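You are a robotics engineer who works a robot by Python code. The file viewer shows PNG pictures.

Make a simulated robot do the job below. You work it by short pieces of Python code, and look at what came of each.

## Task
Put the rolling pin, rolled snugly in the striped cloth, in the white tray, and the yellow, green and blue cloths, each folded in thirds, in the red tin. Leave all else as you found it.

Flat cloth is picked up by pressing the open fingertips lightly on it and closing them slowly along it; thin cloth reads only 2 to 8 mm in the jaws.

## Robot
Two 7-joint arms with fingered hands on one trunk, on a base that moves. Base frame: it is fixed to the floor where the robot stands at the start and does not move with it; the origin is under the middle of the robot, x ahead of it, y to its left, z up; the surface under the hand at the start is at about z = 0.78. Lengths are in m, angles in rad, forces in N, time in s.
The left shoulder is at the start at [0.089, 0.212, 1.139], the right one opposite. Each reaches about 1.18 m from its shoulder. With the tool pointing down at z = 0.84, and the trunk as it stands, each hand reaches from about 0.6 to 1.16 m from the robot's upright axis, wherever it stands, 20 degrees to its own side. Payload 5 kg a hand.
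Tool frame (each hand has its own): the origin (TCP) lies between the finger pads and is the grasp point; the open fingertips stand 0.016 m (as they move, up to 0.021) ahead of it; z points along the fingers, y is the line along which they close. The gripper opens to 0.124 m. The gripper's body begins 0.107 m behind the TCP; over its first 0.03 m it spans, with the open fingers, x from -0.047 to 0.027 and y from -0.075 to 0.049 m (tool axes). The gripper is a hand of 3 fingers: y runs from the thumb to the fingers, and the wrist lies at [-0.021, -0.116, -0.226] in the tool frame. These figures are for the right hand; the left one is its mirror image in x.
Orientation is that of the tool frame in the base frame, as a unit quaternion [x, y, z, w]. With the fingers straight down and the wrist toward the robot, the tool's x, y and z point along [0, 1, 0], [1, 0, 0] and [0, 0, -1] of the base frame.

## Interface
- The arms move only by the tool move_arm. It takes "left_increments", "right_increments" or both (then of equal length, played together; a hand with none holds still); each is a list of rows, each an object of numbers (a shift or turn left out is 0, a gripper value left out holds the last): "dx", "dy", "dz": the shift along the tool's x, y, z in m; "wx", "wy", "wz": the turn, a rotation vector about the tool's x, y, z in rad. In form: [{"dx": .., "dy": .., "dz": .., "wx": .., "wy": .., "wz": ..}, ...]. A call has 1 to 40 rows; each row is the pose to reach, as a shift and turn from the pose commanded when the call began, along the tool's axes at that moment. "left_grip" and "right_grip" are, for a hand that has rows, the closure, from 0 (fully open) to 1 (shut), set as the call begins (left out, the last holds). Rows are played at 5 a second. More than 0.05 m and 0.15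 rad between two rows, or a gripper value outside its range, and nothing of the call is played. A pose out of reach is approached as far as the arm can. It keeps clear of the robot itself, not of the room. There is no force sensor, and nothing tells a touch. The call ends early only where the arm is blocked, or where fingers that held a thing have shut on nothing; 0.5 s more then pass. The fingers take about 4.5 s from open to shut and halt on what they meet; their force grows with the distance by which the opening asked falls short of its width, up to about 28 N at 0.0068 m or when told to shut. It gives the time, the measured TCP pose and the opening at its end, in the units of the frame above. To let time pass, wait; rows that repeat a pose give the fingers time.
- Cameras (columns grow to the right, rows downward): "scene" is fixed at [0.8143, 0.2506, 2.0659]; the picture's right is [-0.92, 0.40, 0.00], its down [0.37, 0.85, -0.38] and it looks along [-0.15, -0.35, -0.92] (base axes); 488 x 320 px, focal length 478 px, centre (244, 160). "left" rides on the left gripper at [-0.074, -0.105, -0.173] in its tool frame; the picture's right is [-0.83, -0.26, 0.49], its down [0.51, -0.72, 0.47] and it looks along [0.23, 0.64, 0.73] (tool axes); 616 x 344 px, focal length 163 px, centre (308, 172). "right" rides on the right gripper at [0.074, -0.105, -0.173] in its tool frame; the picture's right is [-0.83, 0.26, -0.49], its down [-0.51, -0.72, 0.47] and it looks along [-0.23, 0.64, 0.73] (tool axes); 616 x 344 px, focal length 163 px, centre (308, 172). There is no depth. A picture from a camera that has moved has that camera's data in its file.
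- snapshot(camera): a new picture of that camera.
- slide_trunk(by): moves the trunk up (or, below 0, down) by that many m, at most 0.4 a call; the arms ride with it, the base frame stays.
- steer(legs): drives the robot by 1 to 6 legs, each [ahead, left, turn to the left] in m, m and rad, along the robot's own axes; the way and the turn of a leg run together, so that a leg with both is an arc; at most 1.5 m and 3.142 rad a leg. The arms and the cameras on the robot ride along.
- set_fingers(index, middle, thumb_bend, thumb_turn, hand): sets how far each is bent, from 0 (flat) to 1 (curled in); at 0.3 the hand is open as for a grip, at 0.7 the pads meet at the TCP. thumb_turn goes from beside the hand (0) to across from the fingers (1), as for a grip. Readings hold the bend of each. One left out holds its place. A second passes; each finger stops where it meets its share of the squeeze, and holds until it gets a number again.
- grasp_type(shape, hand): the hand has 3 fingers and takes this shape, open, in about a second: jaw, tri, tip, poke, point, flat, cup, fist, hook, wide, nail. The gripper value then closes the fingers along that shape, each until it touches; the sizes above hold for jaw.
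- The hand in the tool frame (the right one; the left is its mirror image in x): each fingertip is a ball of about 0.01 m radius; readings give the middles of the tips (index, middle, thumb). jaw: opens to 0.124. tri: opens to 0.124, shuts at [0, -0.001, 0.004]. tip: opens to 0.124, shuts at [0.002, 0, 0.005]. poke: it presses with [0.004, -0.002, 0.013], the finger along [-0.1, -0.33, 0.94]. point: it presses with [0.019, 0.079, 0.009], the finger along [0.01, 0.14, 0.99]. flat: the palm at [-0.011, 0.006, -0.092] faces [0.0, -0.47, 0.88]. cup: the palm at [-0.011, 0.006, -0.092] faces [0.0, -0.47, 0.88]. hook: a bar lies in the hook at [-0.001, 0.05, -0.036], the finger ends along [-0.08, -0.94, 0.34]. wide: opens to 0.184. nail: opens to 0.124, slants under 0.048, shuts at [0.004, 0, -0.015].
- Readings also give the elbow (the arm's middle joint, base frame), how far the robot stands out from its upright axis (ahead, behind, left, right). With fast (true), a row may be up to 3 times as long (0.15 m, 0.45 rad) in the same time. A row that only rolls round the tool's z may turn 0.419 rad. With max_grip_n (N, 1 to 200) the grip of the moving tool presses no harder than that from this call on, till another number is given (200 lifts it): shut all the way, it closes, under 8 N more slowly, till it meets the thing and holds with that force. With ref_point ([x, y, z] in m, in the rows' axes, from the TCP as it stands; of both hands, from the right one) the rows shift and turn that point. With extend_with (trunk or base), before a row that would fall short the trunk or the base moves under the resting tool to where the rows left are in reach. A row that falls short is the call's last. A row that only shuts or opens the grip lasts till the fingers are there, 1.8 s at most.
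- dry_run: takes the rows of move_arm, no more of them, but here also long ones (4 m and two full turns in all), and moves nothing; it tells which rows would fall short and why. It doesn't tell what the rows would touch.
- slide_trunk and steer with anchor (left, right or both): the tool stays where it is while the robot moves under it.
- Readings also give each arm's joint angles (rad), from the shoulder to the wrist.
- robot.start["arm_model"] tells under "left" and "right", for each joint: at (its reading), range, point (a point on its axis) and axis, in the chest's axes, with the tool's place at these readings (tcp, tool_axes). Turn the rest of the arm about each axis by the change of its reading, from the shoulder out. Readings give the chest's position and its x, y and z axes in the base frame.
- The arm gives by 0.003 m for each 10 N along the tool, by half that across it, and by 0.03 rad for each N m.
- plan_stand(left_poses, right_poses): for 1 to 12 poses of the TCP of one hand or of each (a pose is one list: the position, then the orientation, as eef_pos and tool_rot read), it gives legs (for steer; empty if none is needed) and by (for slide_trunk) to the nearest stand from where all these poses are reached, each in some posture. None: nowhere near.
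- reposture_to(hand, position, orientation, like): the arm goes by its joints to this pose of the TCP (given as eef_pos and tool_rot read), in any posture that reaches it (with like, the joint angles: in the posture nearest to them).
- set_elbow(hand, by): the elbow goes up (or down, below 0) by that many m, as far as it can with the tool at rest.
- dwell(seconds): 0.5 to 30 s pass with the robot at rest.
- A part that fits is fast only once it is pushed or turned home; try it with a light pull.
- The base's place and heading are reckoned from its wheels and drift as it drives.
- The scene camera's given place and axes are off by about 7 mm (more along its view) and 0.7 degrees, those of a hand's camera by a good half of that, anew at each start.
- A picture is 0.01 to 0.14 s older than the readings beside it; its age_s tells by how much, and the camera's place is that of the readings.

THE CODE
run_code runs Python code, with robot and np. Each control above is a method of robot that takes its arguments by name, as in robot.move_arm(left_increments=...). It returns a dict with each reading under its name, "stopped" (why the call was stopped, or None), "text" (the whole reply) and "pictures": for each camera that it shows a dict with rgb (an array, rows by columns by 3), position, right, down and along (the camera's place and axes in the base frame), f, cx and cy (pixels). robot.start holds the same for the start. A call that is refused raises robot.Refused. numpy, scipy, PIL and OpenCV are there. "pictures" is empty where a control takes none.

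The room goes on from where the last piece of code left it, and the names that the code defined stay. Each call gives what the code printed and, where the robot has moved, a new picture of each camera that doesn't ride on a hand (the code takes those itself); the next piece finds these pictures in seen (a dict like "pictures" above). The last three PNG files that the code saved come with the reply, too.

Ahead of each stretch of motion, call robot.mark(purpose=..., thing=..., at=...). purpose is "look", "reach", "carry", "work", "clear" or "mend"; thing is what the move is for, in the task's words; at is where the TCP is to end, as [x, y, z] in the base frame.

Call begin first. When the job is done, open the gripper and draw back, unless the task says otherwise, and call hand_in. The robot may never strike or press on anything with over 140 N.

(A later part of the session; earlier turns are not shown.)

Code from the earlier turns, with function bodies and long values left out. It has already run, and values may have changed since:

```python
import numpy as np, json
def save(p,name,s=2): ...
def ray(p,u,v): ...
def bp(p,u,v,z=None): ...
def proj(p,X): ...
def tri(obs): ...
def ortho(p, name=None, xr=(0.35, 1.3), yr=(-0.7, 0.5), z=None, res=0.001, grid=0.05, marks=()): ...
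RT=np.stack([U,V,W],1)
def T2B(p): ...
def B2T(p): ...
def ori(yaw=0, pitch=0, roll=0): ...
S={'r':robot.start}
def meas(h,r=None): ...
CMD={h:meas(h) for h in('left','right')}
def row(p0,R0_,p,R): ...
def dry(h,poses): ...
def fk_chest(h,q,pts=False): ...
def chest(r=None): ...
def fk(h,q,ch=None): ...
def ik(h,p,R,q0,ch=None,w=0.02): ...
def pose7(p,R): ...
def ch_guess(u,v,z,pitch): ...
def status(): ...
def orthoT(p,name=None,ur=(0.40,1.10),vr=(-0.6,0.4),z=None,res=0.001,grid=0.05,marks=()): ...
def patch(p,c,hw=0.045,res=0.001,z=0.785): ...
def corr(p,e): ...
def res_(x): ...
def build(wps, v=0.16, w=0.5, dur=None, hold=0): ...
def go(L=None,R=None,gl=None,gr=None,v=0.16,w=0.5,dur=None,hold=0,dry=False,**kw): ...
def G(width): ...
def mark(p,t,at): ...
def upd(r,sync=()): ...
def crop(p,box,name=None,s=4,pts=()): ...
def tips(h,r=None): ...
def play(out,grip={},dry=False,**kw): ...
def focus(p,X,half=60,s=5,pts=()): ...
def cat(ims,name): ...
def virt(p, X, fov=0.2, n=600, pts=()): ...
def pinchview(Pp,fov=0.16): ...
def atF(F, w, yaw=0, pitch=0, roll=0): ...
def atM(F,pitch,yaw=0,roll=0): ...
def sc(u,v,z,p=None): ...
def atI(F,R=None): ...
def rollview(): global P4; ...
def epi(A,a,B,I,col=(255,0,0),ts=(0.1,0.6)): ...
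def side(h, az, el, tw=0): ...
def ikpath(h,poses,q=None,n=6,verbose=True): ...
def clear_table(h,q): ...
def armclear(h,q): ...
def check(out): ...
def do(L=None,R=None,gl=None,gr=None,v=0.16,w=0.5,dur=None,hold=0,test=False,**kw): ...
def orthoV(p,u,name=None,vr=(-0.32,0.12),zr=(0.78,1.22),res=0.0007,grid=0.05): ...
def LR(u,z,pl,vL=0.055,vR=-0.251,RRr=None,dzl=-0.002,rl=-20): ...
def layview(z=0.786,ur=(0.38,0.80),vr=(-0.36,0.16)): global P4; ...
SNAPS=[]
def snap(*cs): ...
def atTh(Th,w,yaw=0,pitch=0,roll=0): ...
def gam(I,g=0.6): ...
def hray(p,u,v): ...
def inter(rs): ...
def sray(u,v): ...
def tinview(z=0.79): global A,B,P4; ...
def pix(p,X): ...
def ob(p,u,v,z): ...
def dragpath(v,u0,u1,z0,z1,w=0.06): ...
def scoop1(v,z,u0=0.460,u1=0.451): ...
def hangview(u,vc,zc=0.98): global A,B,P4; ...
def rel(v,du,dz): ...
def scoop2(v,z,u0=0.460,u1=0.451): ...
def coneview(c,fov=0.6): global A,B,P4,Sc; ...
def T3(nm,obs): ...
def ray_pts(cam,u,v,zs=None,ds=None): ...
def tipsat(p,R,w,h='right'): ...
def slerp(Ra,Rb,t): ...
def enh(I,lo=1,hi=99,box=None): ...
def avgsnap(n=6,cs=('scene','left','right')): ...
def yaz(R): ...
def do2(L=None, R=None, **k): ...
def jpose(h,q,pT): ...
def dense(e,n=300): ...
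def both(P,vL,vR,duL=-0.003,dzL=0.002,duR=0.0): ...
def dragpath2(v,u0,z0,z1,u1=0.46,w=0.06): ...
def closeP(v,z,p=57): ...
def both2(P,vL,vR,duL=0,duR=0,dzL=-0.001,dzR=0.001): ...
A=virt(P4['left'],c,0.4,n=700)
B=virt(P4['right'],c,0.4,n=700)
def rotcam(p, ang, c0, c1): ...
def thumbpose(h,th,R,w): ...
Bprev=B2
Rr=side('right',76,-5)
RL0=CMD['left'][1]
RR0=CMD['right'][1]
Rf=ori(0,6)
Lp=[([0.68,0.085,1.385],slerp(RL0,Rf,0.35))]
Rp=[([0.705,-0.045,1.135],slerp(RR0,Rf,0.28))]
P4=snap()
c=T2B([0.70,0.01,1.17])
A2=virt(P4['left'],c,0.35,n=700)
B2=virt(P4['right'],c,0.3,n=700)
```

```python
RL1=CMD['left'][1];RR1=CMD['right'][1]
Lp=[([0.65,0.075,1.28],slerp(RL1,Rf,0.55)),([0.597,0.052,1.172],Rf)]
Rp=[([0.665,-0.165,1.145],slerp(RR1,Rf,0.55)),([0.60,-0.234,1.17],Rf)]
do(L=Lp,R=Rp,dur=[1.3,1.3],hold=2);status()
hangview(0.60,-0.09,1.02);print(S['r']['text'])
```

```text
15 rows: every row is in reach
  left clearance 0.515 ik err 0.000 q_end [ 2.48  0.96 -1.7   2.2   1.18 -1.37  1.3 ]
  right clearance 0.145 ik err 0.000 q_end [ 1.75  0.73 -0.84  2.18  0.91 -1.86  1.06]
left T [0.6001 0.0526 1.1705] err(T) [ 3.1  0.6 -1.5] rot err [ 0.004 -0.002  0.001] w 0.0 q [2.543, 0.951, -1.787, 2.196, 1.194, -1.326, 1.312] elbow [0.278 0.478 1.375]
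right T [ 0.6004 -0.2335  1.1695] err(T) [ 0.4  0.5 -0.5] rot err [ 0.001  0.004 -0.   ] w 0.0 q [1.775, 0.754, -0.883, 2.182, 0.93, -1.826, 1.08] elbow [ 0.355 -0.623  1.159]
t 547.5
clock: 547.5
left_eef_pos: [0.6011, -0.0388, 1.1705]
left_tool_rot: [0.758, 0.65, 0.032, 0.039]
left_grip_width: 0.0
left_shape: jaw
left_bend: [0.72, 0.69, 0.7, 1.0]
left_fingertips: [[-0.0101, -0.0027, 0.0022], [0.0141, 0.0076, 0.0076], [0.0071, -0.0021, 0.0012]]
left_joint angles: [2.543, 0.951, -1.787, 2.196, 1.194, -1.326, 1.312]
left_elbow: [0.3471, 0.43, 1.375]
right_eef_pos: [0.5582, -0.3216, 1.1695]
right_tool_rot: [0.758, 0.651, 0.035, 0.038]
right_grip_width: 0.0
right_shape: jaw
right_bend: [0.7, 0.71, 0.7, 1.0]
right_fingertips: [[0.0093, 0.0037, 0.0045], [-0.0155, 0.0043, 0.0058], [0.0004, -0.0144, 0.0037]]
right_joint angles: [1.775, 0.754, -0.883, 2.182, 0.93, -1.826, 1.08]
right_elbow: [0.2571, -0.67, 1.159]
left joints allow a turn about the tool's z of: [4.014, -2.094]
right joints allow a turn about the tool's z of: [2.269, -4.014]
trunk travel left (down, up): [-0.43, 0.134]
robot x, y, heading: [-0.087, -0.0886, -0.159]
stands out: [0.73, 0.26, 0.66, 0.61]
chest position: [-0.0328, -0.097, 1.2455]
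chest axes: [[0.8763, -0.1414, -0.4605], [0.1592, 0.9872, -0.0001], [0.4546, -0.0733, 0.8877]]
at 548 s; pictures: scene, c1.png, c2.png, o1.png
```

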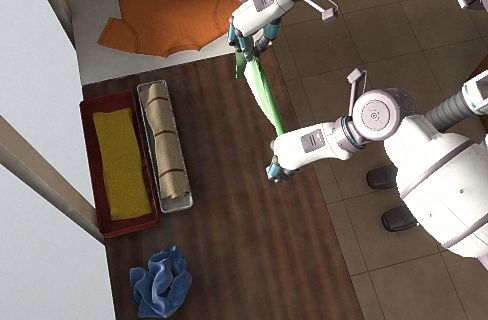

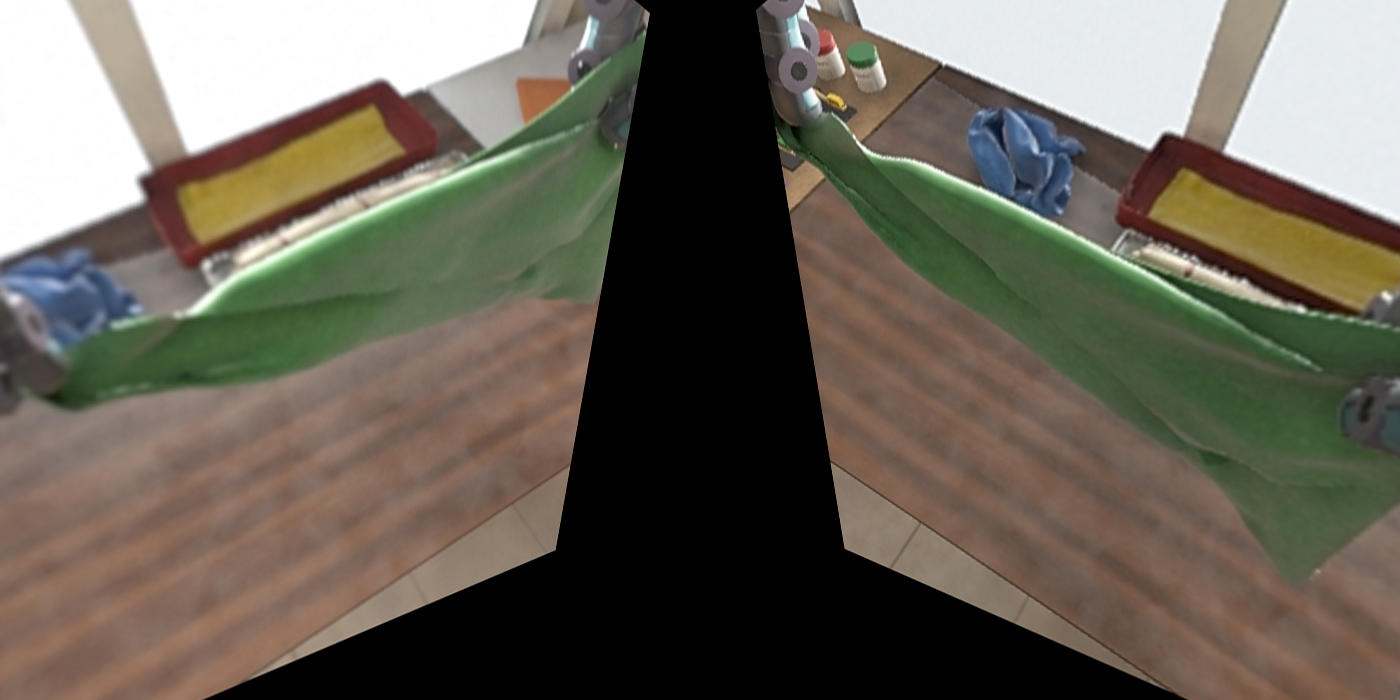

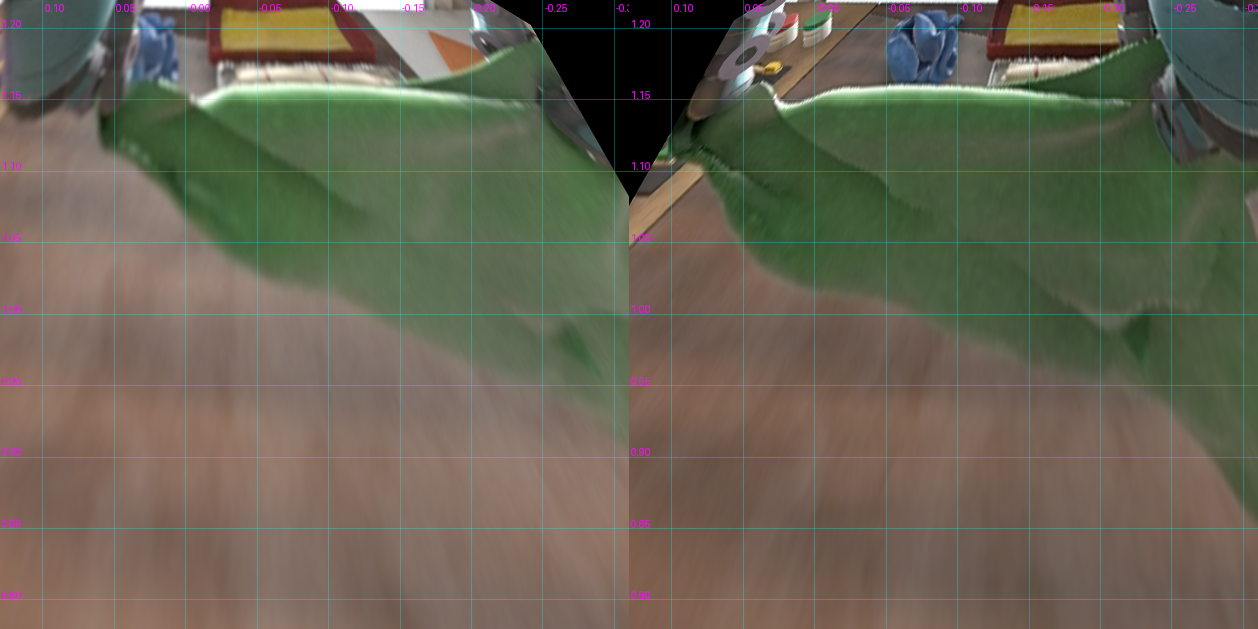

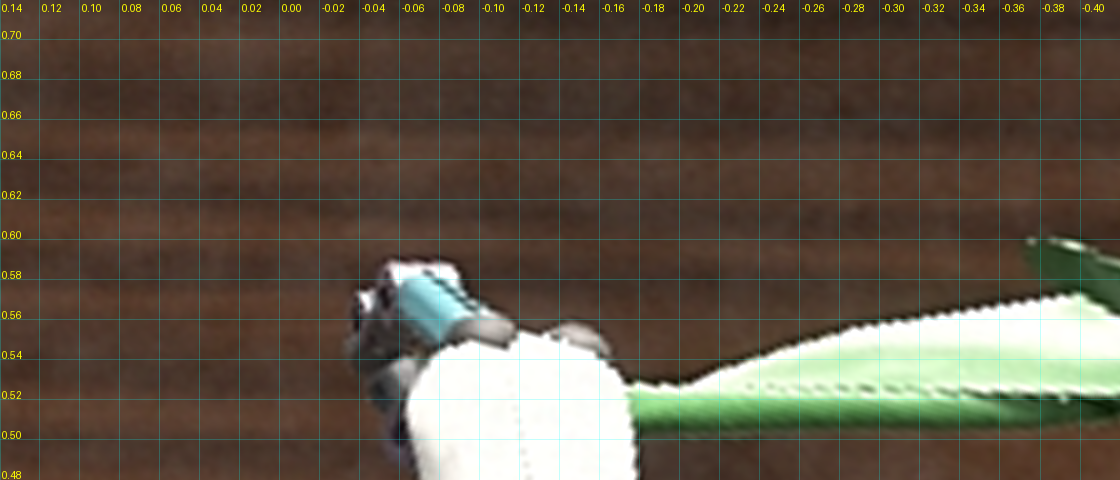

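```python
r=upd(robot.set_fingers(index=0.62,hand='right'));print(r['right_bend'],r['right_fingertips'],r['stopped'])
hangview(0.60,-0.09,1.02)
cat([gam(virt(P4['right'],meas('left')[0],0.14),0.7),gam(virt(P4['left'],meas('right')[0],0.14),0.7)],'c2.png')
```

```text
[0.47, 0.73, 0.78, 1.0] [[0.0083, 0.0361, 0.0102], [-0.0153, -0.0011, 0.0021], [0.0075, 0.0091, -0.0039]] None
at 550 s; pictures: scene, c1.png, o1.png, c2.png
```

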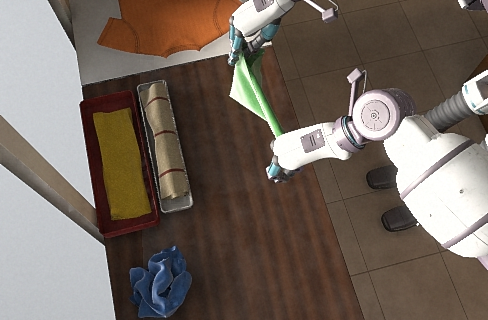

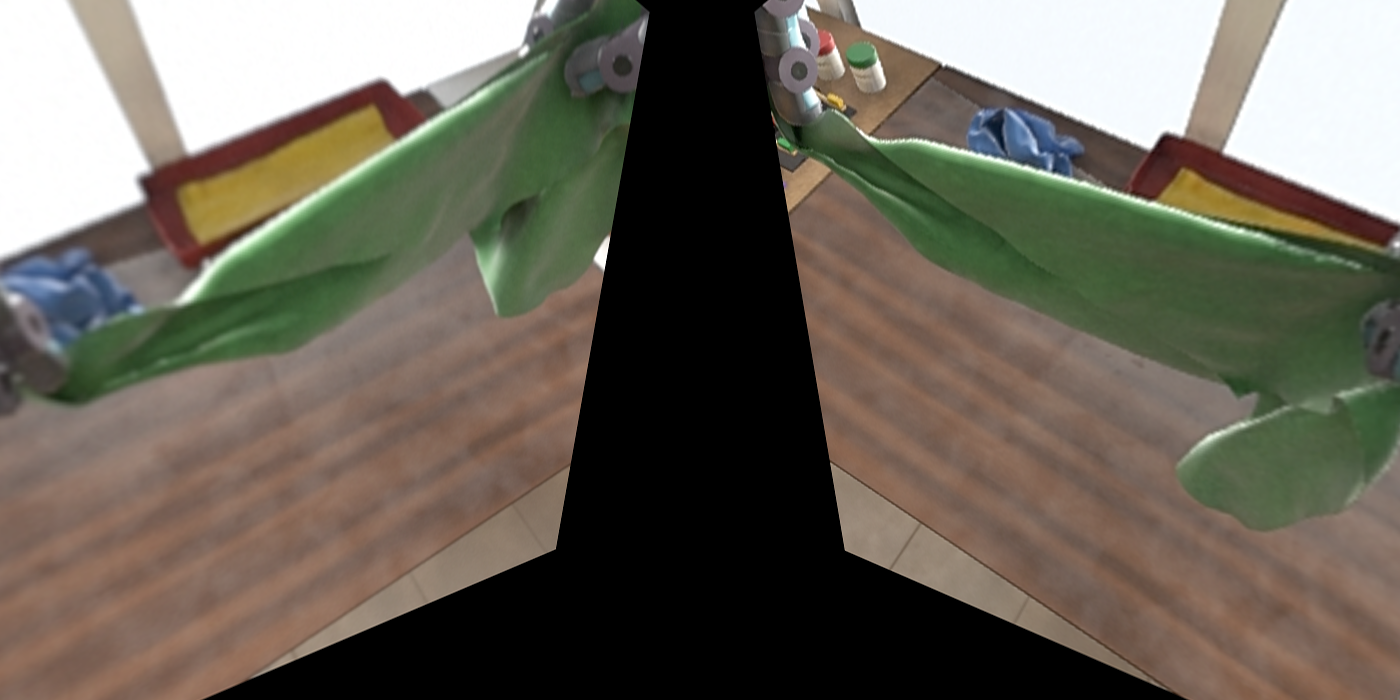

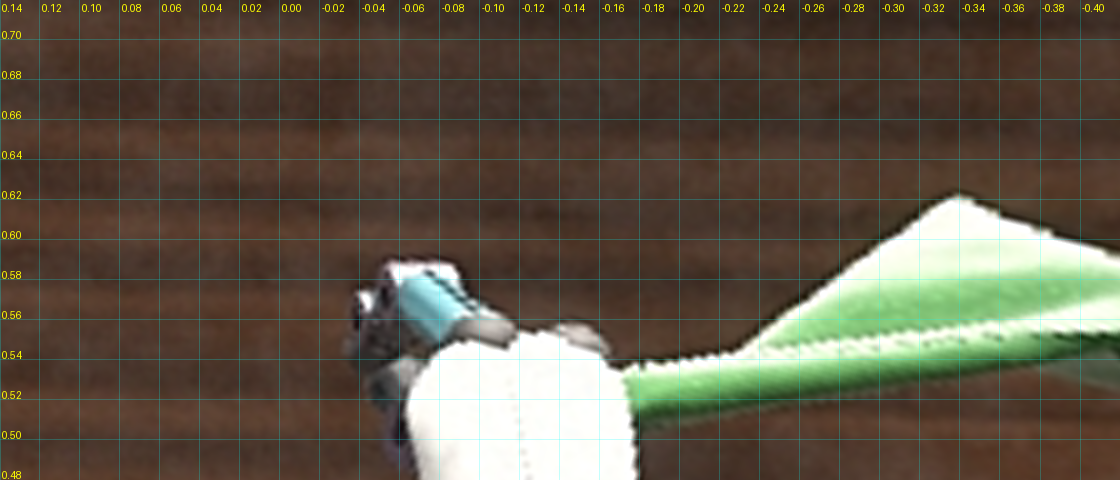

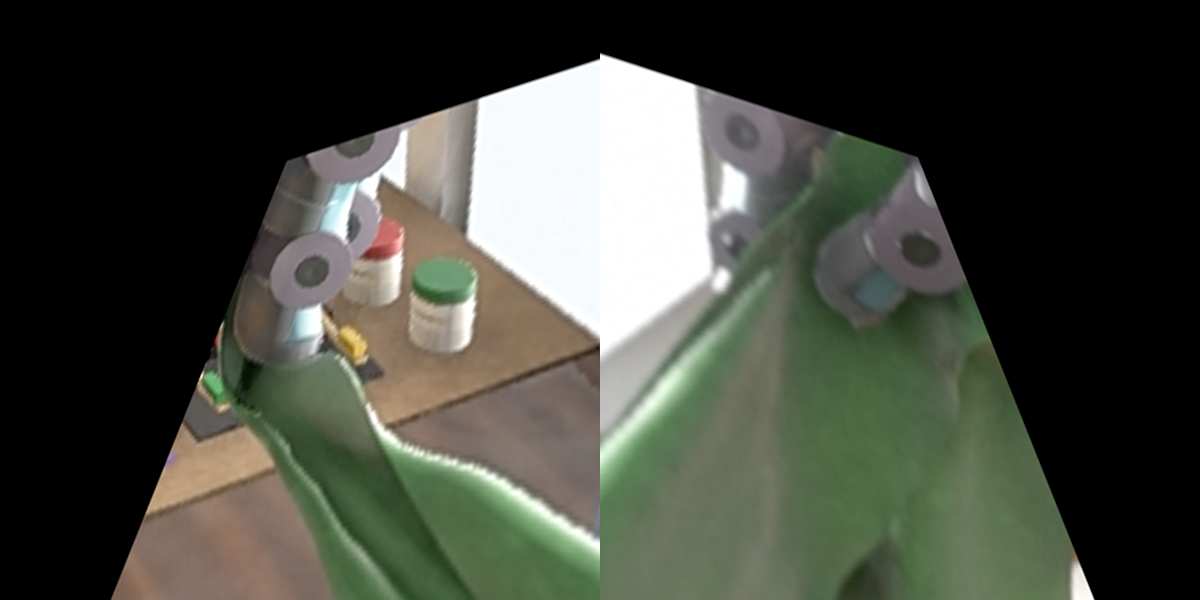

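```python
RL0=CMD['left'][1];RR0=CMD['right'][1];RLf=ori(-20,25,6);Rr=side('right',62,-15)
Lp=[([0.60,0.055,1.185],slerp(RL0,RLf,0.03)),([0.615,0.06,1.22],slerp(RL0,RLf,0.17)),([0.68,0.075,1.34],slerp(RL0,RLf,0.65)),([0.725,0.08,1.42],RLf)]
Rp=[([0.602,-0.232,1.18],slerp(RR0,Rr,0.02)),([0.605,-0.24,1.20],slerp(RR0,Rr,0.12)),([0.635,-0.19,1.19],slerp(RR0,Rr,0.58)),([0.66,-0.11,1.16],Rr)]
mark('mend','green cloth',Lp[-1][0])
do(L=Lp,R=Rp,dur=[0.9,0.5,1.1,1.1],gr=G(0.034),hold=3);status()
coneview([0.72,0.07,1.2],0.55)
```

```text
21 rows: every row is in reach
  left clearance 0.523 ik err 0.000 q_end [ 2.66  0.91 -1.63  1.78  1.33 -1.05  0.67]
  right clearance 0.149 ik err 0.000 q_end [ 1.11  0.52 -0.53  2.26  0.33 -1.14  1.94]
left T [0.7293 0.0812 1.4176] err(T) [ 4.3  1.2 -2.4] rot err [ 0.     0.    -0.003] w 0.0 q [2.656, 0.906, -1.628, 1.775, 1.328, -1.051, 0.663] elbow [0.271 0.463 1.417]
right T [ 0.6597 -0.1096  1.1604] err(T) [-0.3  0.4  0.4] rot err [0.002 0.002 0.003] w 0.0343 q [1.154, 0.579, -0.595, 2.257, 0.328, -1.114, 2.023] elbow [ 0.276 -0.56   0.932]
t 554.5
cams [0.545 0.054 1.521] [ 0.497 -0.193  1.274]
at 555 s; pictures: scene, c1.png, c2.png
```

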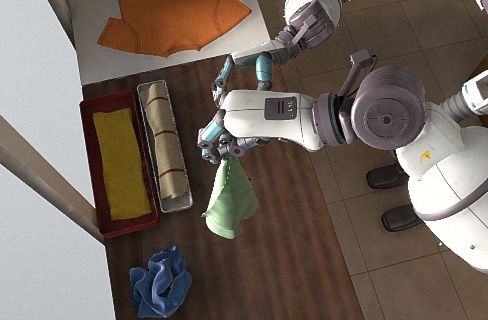

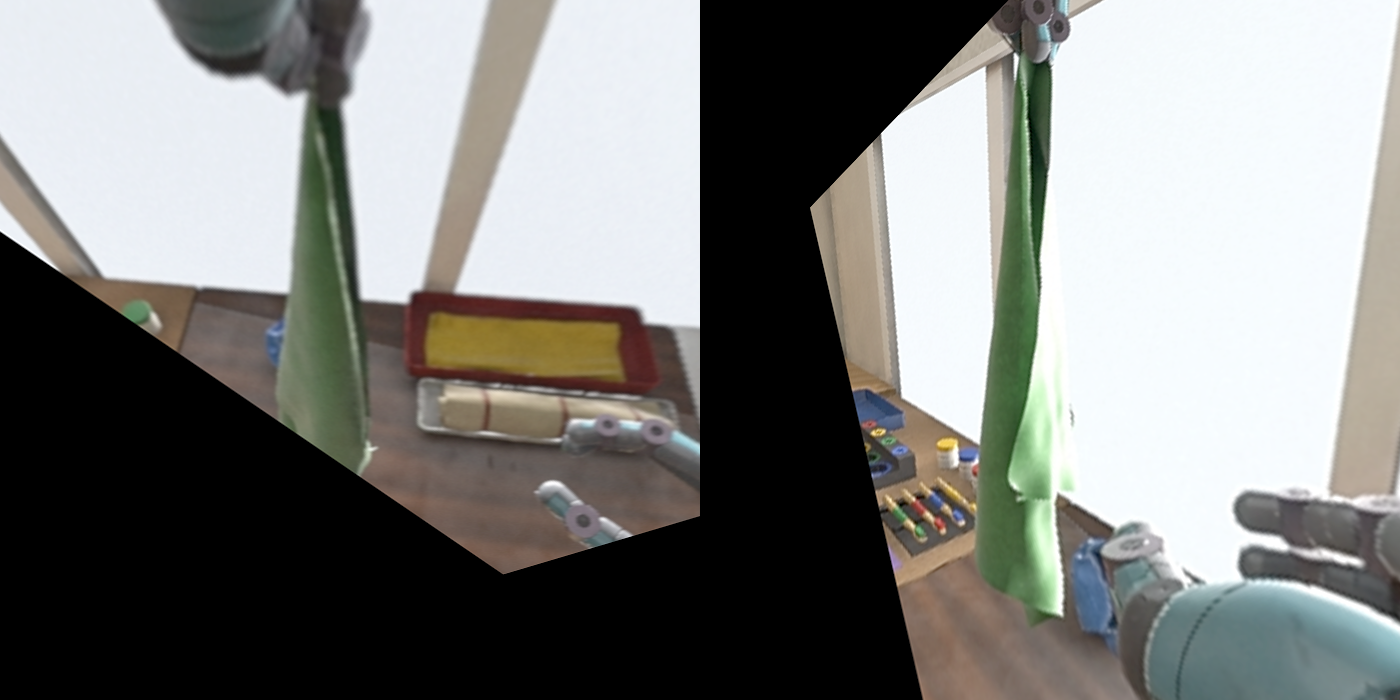

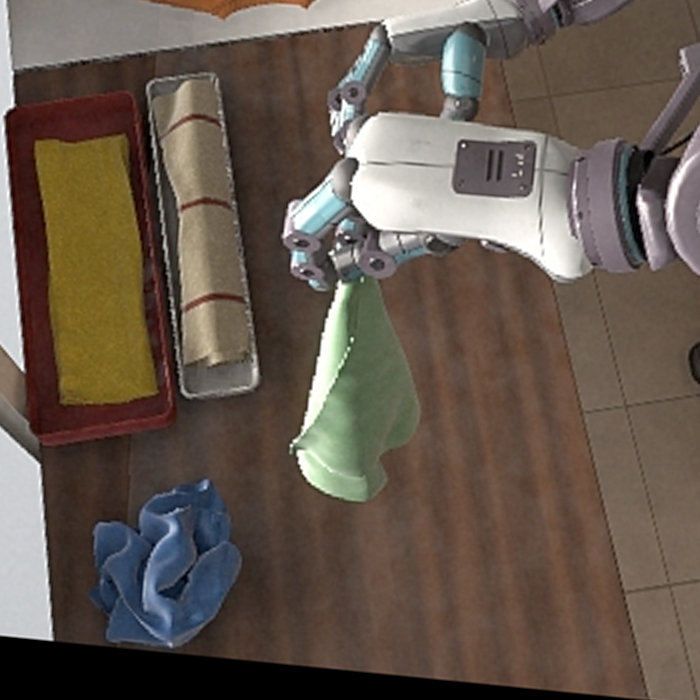

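```python
c=T2B([0.70,0.05,1.12]);A2=virt(P4['left'],c,0.16,n=700);B2=virt(P4['right'],c,0.16,n=700);S2=virt(P4['scene'],c,0.2,n=700)
cat([gam(A2,0.8),gam(B2,1.2)],'c1.png');S2.save('c2.png')
T3('cR',[(A.cam,378,449),(B.cam,318,498)]);T3('cR2',[(A.cam,378,449),(B.cam,308,478)])
```

```text
cR [0.669 0.041 1.105] [0.0026 0.0026]
cR2 [0.663 0.042 1.123] [0.0036 0.0036]
at 555 s; pictures: c1.png, c2.png
```

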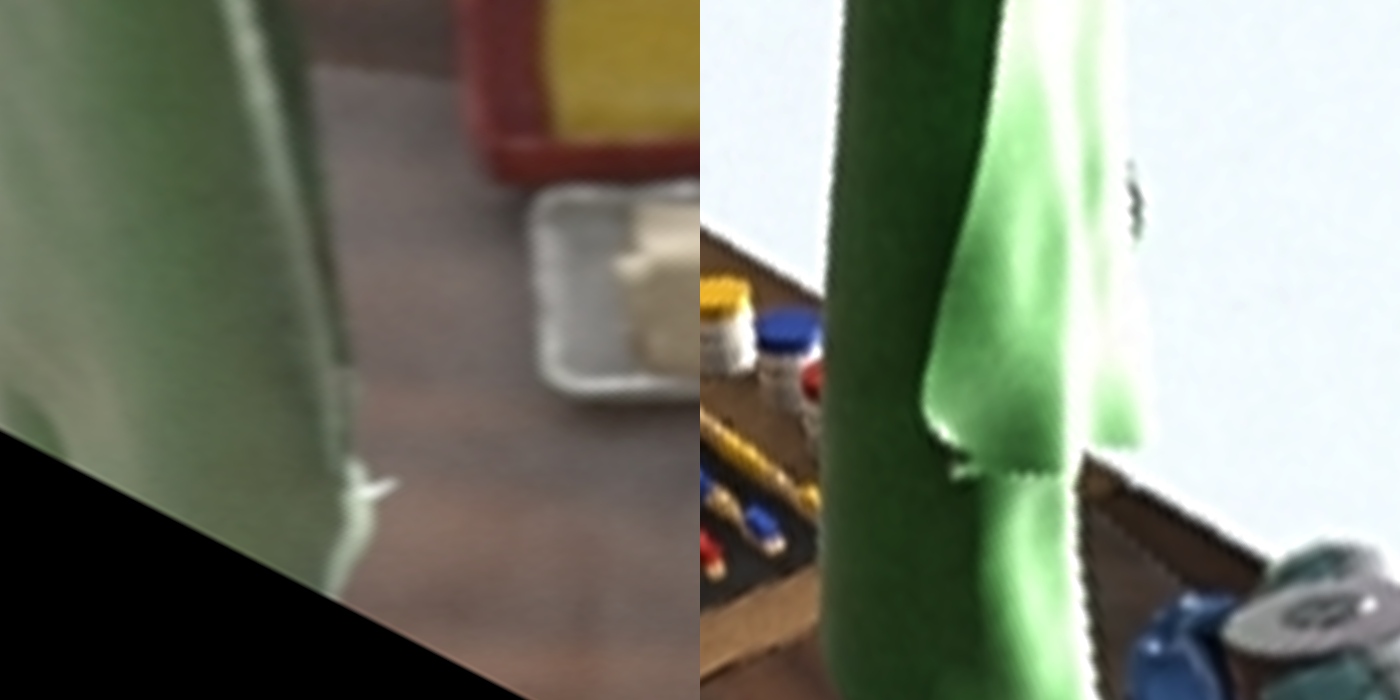

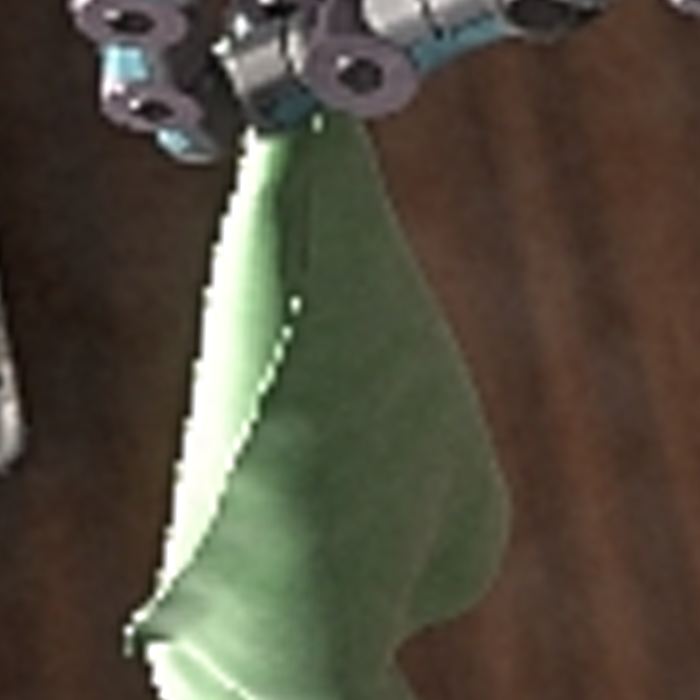

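```python
Bprev=B2;Aprev=A2
Rr=side('right',40,-8)
mark('mend','green cloth',[0.68,0.04,1.128])
P_=thumbpose('right',[0.615,0.03,1.135],Rr,0.03)
q=ikpath('right',[P_,thumbpose('right',[0.68,0.06,1.128],Rr,0.03)])
do(R=[([0.635,-0.045,1.145],slerp(CMD['right'][1],Rr,0.6)),P_],dur=[0.7,0.7],gr=G(0.03),hold=1);status()
P4=snap();c=T2B([0.67,0.05,1.13]);A2=virt(P4['left'],c,0.16,n=700);B2=virt(P4['right'],c,0.14,n=700)
cat([gam(A2,0.9),gam(B2,0.7)],'c1.png')
```

```text
right [ 1.07  0.16 -0.86  2.22 -0.5  -1.46  2.24] 0.0 0.0 elb [ 0.28 -0.37  0.85] wr [ 0.38 -0.05  1.15]
right [ 1.13  0.11 -0.85  2.04 -0.48 -1.36  2.28] 0.0 0.0 elb [ 0.31 -0.34  0.87] wr [ 0.45 -0.02  1.14]
8 rows: every row is in reach
  right clearance 0.110 ik err 0.000 q_end [ 1.07  0.16 -0.86  2.22 -0.5  -1.46  2.24]
left T [0.7293 0.0812 1.4172] err(T) [ 4.3  1.2 -2.8] rot err [ 0.003 -0.001 -0.002] w 0.0 q [2.656, 0.906, -1.628, 1.775, 1.33, -1.052, 0.663] elbow [0.271 0.463 1.417]
right T [0.6275 0.0084 1.1357] err(T) [-0.8  0.5  0.1] rot err [ 0.001 -0.002 -0.   ] w 0.0299 q [1.119, 0.201, -0.906, 2.225, -0.475, -1.494, 2.3] elbow [ 0.298 -0.383  0.867]
t 557.3
at 558 s; pictures: scene, c1.png
```

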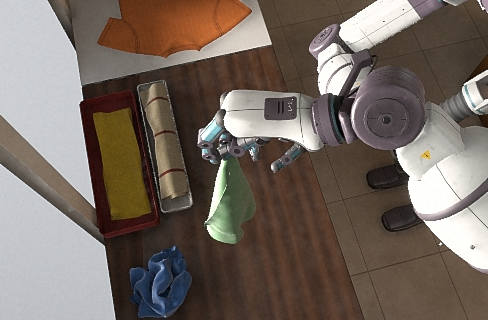

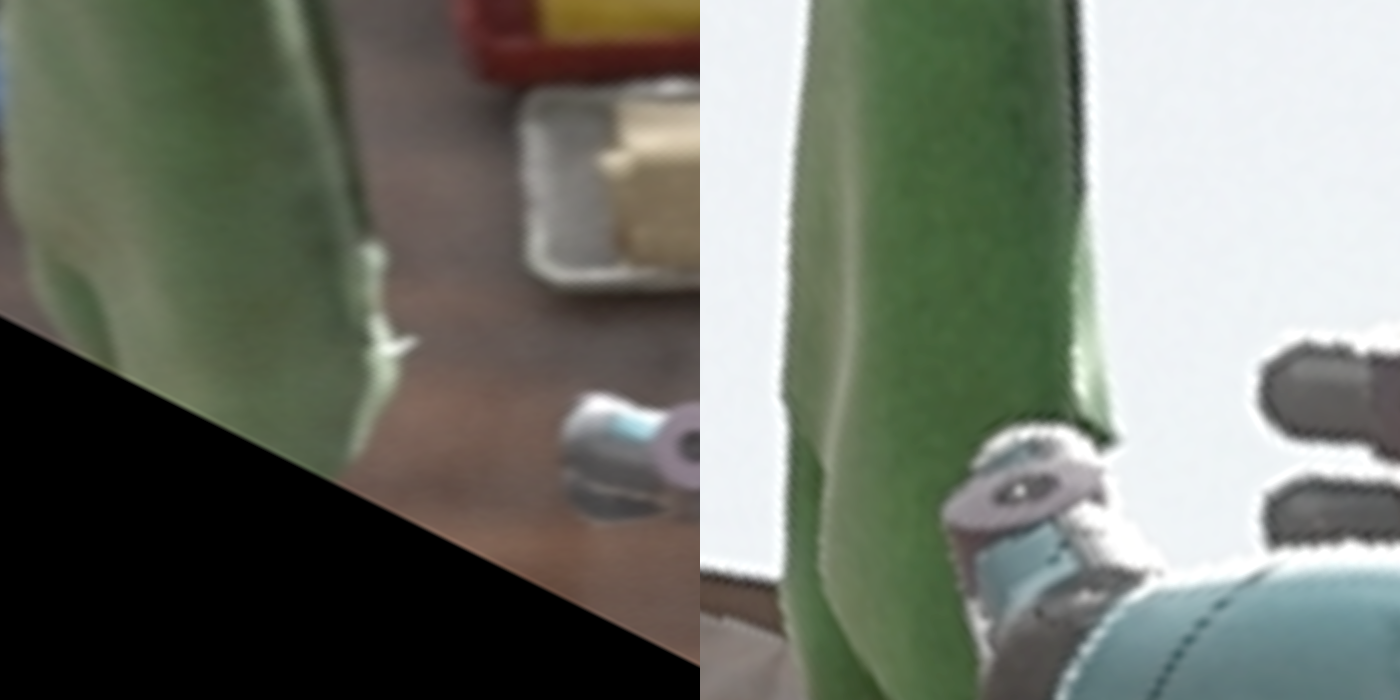

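```python
e=[(305,0),(290,100),(272,200),(245,290),(228,380),(226,415),(250,445),(268,465)]
for b in [(420,442),(395,425),(375,400),(372,340),(375,270),(383,200),(385,100)]:
    best=min(((tri([(Bprev.cam,*a),(B2.cam,*b)]),a) for a in dense(e,150)),key=lambda x:x[0][1][0]);print(b,np.round(B2T(best[0][0]),3),round(best[0][1][0],4),np.round(best[1]))
T3('tip',[(Bprev.cam,252,472),(B2.cam,420,442)])
for V,nm,pp in((Bprev,'prev',[(125,400),(440,400)]),(B2,'now',[(85,350),(150,350),(410,400)])):
    for b in pp:
        o,d=ray(V.cam,*b);o=B2T(o);d=RT.T@d;print(nm,b,[np.round(o+d*(u-o[0])/d[0],3) for u in (0.65,0.68,0.72)])
cat([enh(virt(P4['right'],T2B([0.667,0.043,1.13]),0.08,n=700)),gam(virt(P4['right'],T2B([0.69,0.06,1.2]),0.5,n=700),0.8)],'c1.png')
```

```text
(420, 442) [0.659 0.033 1.117] 0.0001 [250. 445.]
(395, 425) [0.658 0.038 1.12 ] 0.0001 [234. 425.]
(375, 400) [0.66  0.042 1.124] 0.0001 [227. 398.]
(372, 340) [0.664 0.044 1.135] 0.0001 [235. 343.]
(375, 270) [0.668 0.044 1.148] 0.0001 [248. 279.]
(383, 200) [0.673 0.044 1.161] 0.0001 [267. 216.]
(385, 100) [0.679 0.046 1.178] 0.0001 [285. 126.]
tip [0.659 0.032 1.114] [0.0026 0.0026]
prev (125, 400) [array([0.65 , 0.067, 1.117]), array([0.68 , 0.118, 1.086]), array([0.72 , 0.186, 1.045])]
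prev (440, 400) [array([ 0.65 , -0.033,  1.158]), array([ 6.800e-01, -1.000e-03,  1.135e+00]), array([0.72 , 0.041, 1.104])]
now (85, 350) [array([0.65 , 0.098, 1.133]), array([0.68 , 0.114, 1.119]), array([0.72 , 0.135, 1.1  ])]
now (150, 350) [array([0.65 , 0.084, 1.134]), array([0.68 , 0.098, 1.121]), array([0.72 , 0.117, 1.102])]
now (410, 400) [array([0.65 , 0.033, 1.13 ]), array([0.68 , 0.04 , 1.116]), array([0.72 , 0.049, 1.097])]
at 558 s; pictures: c1.png
```

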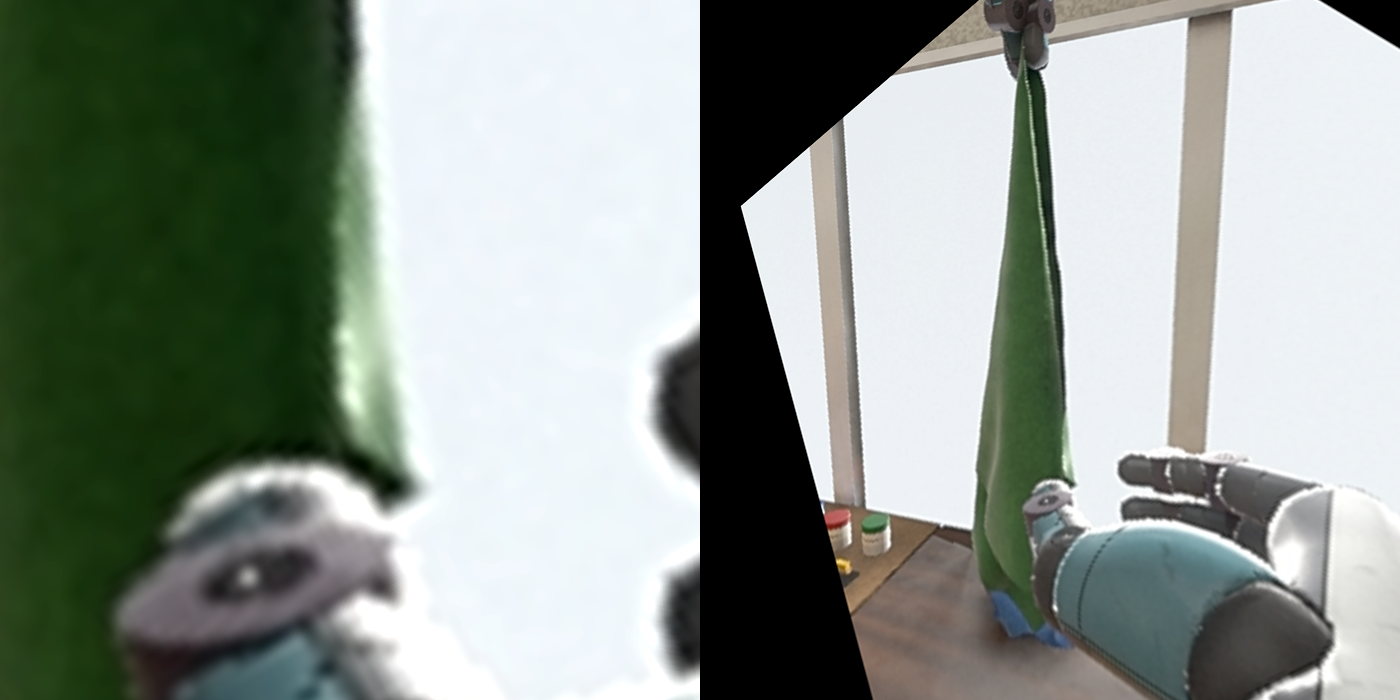

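```python
Rr=side('right',24,-8)
P1=thumbpose('right',[0.643,0.054,1.132],slerp(CMD['right'][1],Rr,0.6),0.026);P2=thumbpose('right',[0.677,0.064,1.132],Rr,0.026)
q=ikpath('right',[P1,P2])
do(R=[P1,P2],dur=[0.7,0.9],gr=G(0.026),hold=1);status()
Bprev=B2
P4=snap();c=T2B([0.675,0.05,1.13]);A2=virt(P4['left'],c,0.16,n=700);B2=virt(P4['right'],c,0.14,n=700)
cat([gam(A2,0.9),gam(B2,0.7)],'c1.png')
```

```text
right [ 1.15  0.08 -0.95  2.09 -0.65 -1.6   2.34] 0.0 0.0 elb [ 0.31 -0.32  0.87] wr [0.4  0.02 1.14]
right [ 1.19  0.01 -0.95  1.96 -0.73 -1.65  2.38] 0.0 0.0 elb [ 0.33 -0.29  0.88] wr [0.43 0.05 1.14]
9 rows: every row is in reach
  right clearance 0.089 ik err 0.000 q_end [ 1.19  0.01 -0.95  1.96 -0.73 -1.65  2.38]
left T [0.7293 0.0813 1.4173] err(T) [ 4.3  1.3 -2.7] rot err [ 0.     0.    -0.003] w 0.0 q [2.655, 0.908, -1.63, 1.777, 1.328, -1.051, 0.665] elbow [0.271 0.463 1.418]
right T [0.6824 0.0413 1.1324] err(T) [-0.5  0.4 -0.2] rot err [ 0.002 -0.003  0.003] w 0.0262 q [1.182, 0.005, -0.951, 1.958, -0.73, -1.646, 2.375] elbow [ 0.323 -0.289  0.885]
t 560.9
at 561 s; pictures: scene, c1.png
```

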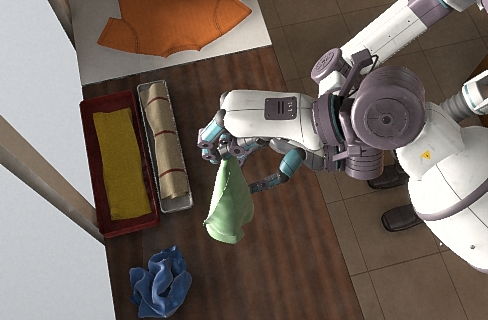

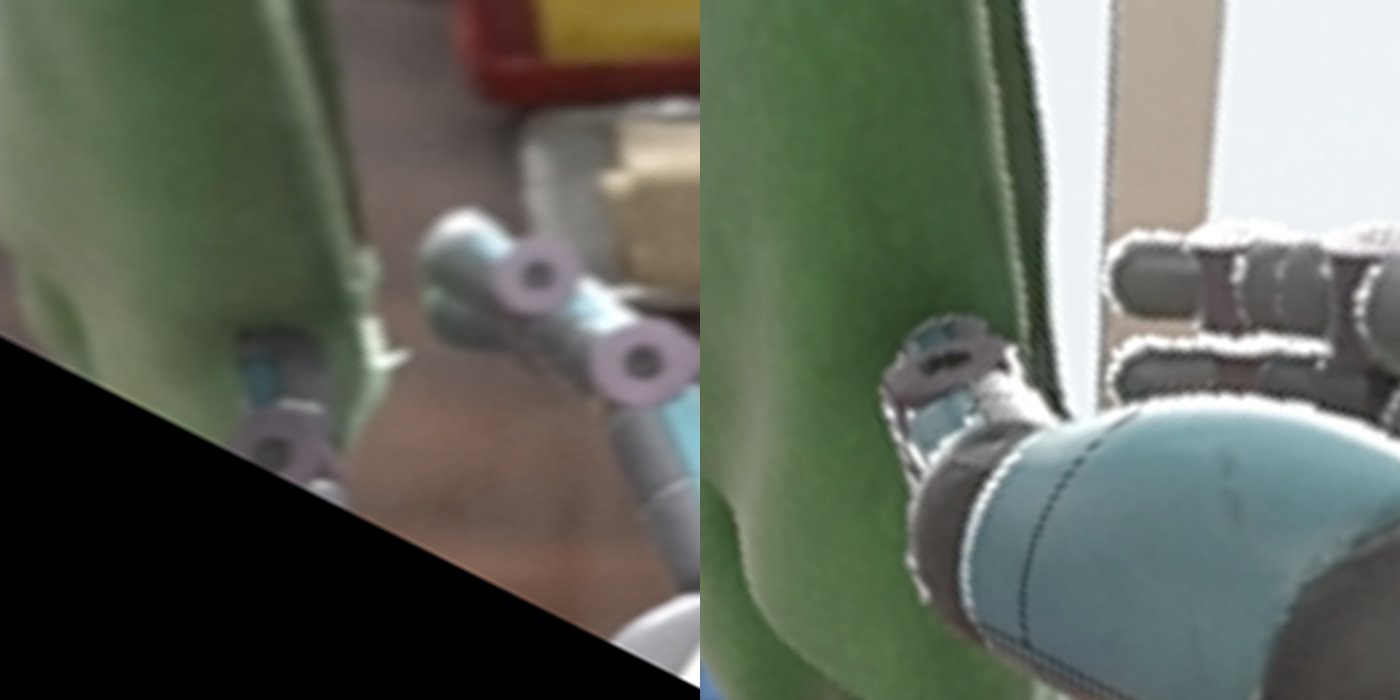

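```python
do(R=[([0.669,0.041,1.127],Rr)],dur=[0.6],hold=1)
P4=snap();A2=virt(P4['left'],c,0.12,n=700);B2=virt(P4['right'],c,0.12,n=700)
cat([gam(A2,0.9),gam(B2,0.7)],'c2.png')
do(R=[([0.669,0.041,1.127],Rr)],dur=[0.4],gr=1,hold=3,max_grip_n=25);status()
P4=snap();A2=virt(P4['left'],c,0.12,n=700);B2=virt(P4['right'],c,0.12,n=700)
cat([gam(A2,0.9),gam(B2,0.7)],'c1.png');print(np.linalg.norm(meas('left')[0]-meas('right')[0]))
```

```text
4 rows: every row is in reach
  right clearance 0.091 ik err 0.000 q_end [ 1.16  0.01 -0.97  1.98 -0.75 -1.66  2.38]
5 rows: every row is in reach
  right clearance 0.092 ik err 0.000 q_end [ 1.16  0.01 -0.97  1.98 -0.75 -1.66  2.37]
left T [0.7292 0.0812 1.4175] err(T) [ 4.2  1.2 -2.5] rot err [ 0.     0.    -0.003] w 0.0 q [2.655, 0.908, -1.63, 1.777, 1.328, -1.051, 0.665] elbow [0.271 0.463 1.418]
right T [0.6685 0.0412 1.1274] err(T) [-0.5  0.2  0.4] rot err [ 0.002 -0.003  0.003] w 0.0 q [1.161, 0.007, -0.963, 1.984, -0.749, -1.658, 2.37] elbow [ 0.315 -0.29   0.878]
t 566.2
0.29908423562601893
at 566 s; pictures: scene, c2.png, c1.png
```

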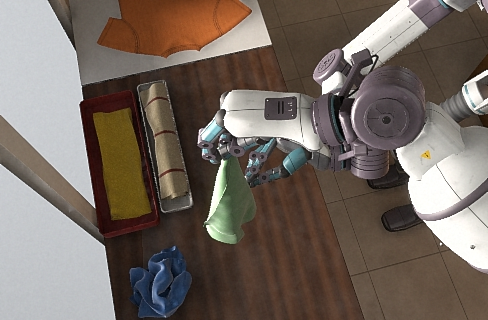

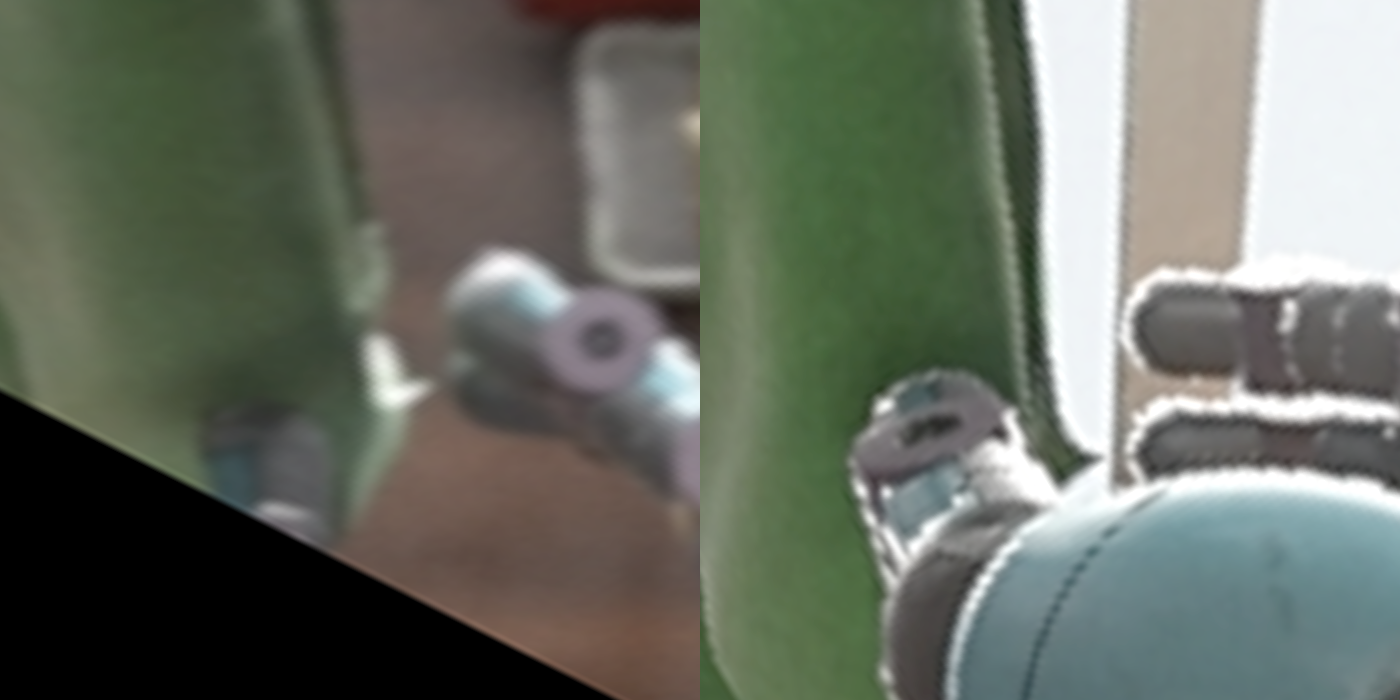

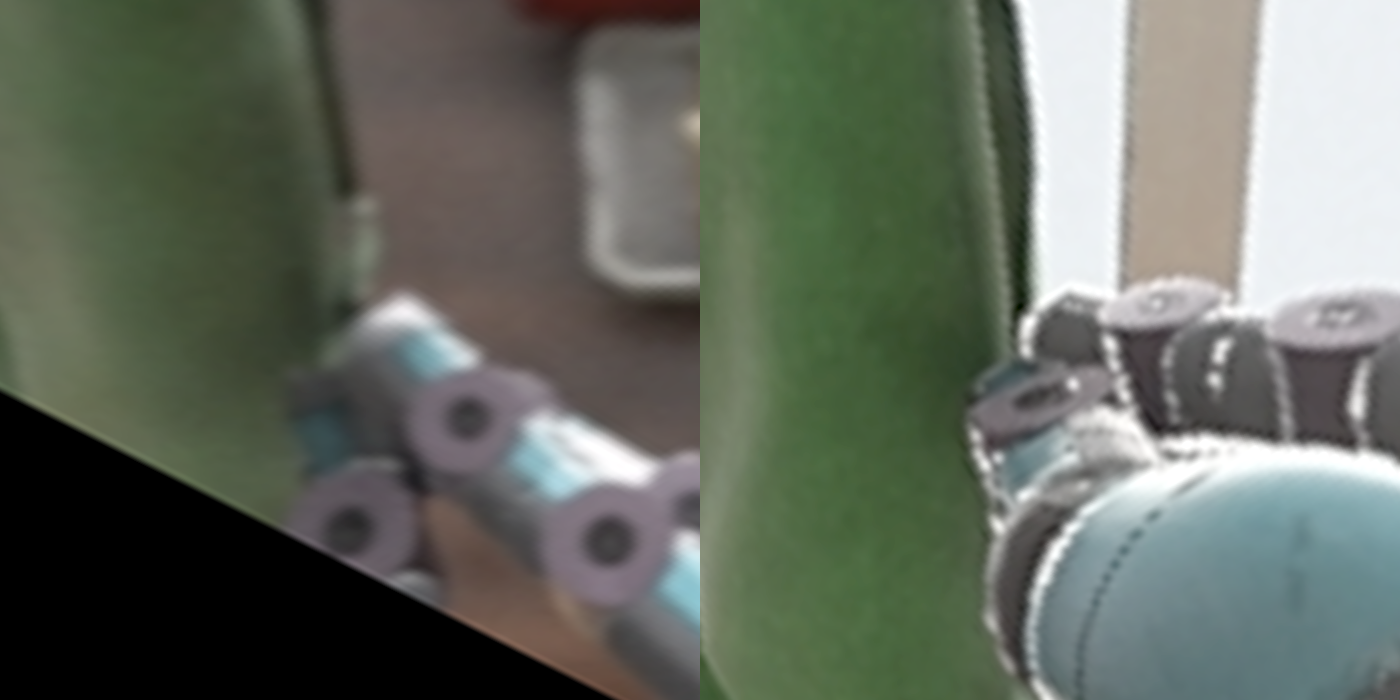

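```python
Pq=SNAPS[-2][1];Aq=virt(Pq['left'],c,0.12,n=700);Bq=virt(Pq['right'],c,0.12,n=700)
T3('tip LR',[(Aq.cam,436,383),(Bq.cam,407,457)])
Pq2=SNAPS[-4][1];Bq2=virt(Pq2['right'],T2B([0.67,0.05,1.13]),0.14,n=700);Aq2=virt(Pq2['left'],T2B([0.67,0.05,1.13]),0.16,n=700)
T3('tip LR2',[(Aq2.cam,416,340),(Bq2.cam,421,442)])
T3('tip RR',[(Bq.cam,407,457),(Bq2.cam,421,442)])
for V,b in((Aq,(436,383)),(Bq,(407,457)),(Bq2,(421,442))):
    o,d=ray(V.cam,*b);o=B2T(o);d=RT.T@d;print(np.round(o,3),[np.round(o+d*(u-o[0])/d[0],3) for u in (0.66,0.675,0.69)])
for x in tips('right'): print(np.round(B2T(x),4),np.round(proj(A2.cam,x)[0]),np.round(proj(B2.cam,x)[0]))
cat([enh(virt(P4['left'],meas('right')[0],0.07,n=700)),gam(virt(P4['right'],meas('right')[0],0.07,n=700),0.7)],'c1.png')
```

```text
tip LR [0.676 0.037 1.107] [0.0026 0.0026]
tip LR2 [0.679 0.035 1.108] [0.0016 0.0016]
tip RR [0.684 0.038 1.104] [0.0006 0.0006]
[0.545 0.054 1.521] [array([0.66 , 0.037, 1.157]), array([0.675, 0.035, 1.11 ]), array([0.69 , 0.032, 1.062])]
[0.478 0.07  1.223] [array([0.66 , 0.042, 1.117]), array([0.675, 0.04 , 1.108]), array([0.69 , 0.037, 1.1  ])]
[ 0.436 -0.016  1.231] [array([0.66 , 0.033, 1.117]), array([0.675, 0.036, 1.109]), array([0.69 , 0.039, 1.101])]
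[0.6751 0.0406 1.1362] [406. 336.] [405. 315.]
[0.6688 0.0411 1.1112] [401. 415.] [405. 461.]
[0.6688 0.0486 1.1262] [359. 391.] [362. 385.]
at 566 s; pictures: c1.png
```

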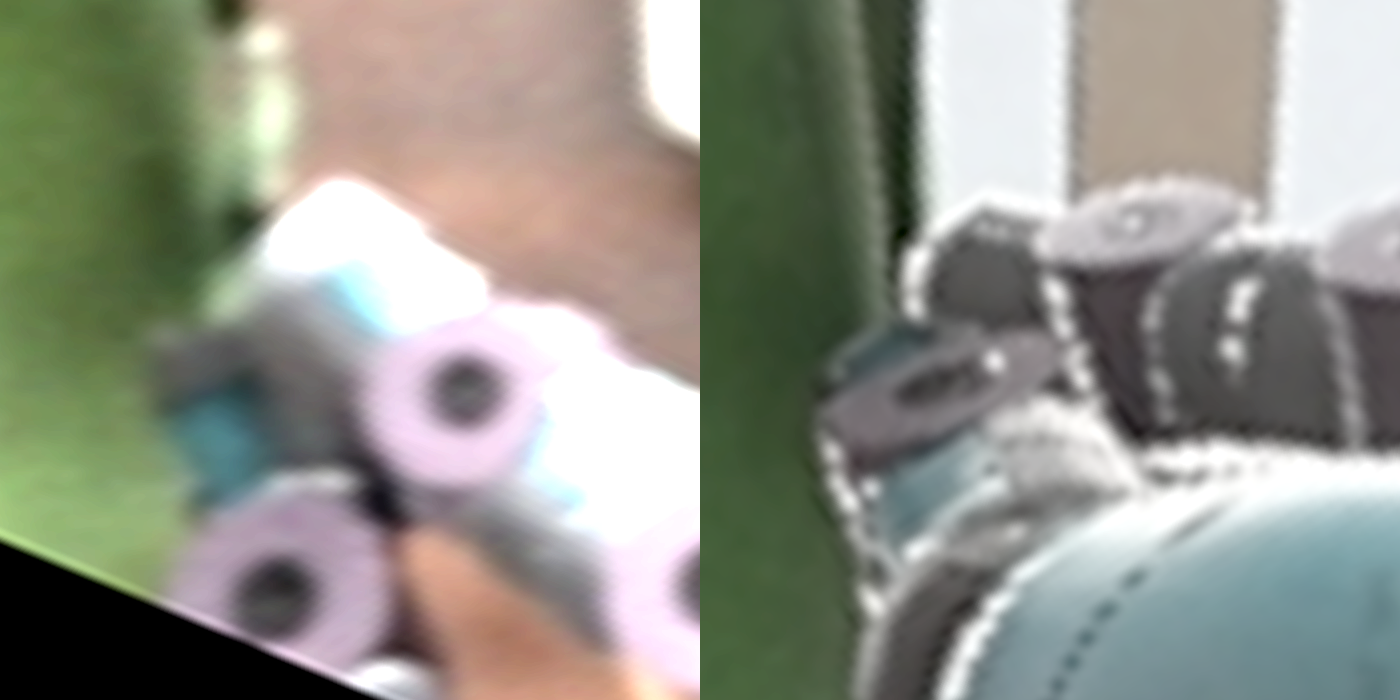

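```python
Rr=side('right',20,-8)
P1=thumbpose('right',[0.666,0.055,1.124],Rr,0.026);P2=thumbpose('right',[0.704,0.057,1.123],Rr,0.026)
do(R=[P1,P2],dur=[0.8,0.9],gr=G(0.026),hold=2);status()
P4=snap();c=T2B([0.695,0.045,1.125]);A2=virt(P4['left'],c,0.14,n=700);B2=virt(P4['right'],c,0.12,n=700)
cat([gam(A2,0.9),gam(B2,0.7)],'c1.png')
```

```text
11 rows: every row is in reach
  right clearance 0.090 ik err 0.000 q_end [ 1.19 -0.01 -0.94  1.88 -0.77 -1.64  2.41]
left T [0.7292 0.0811 1.4174] err(T) [ 4.2  1.1 -2.6] rot err [ 0.     0.    -0.003] w 0.0 q [2.655, 0.908, -1.628, 1.775, 1.328, -1.051, 0.665] elbow [0.271 0.463 1.418]
right T [0.7076 0.034  1.1234] err(T) [-0.7  0.5 -0.2] rot err [ 0.005 -0.004  0.002] w 0.0248 q [1.196, -0.01, -0.937, 1.881, -0.763, -1.648, 2.41] elbow [ 0.328 -0.282  0.889]
t 568.8
at 569 s; pictures: scene, c1.png
```

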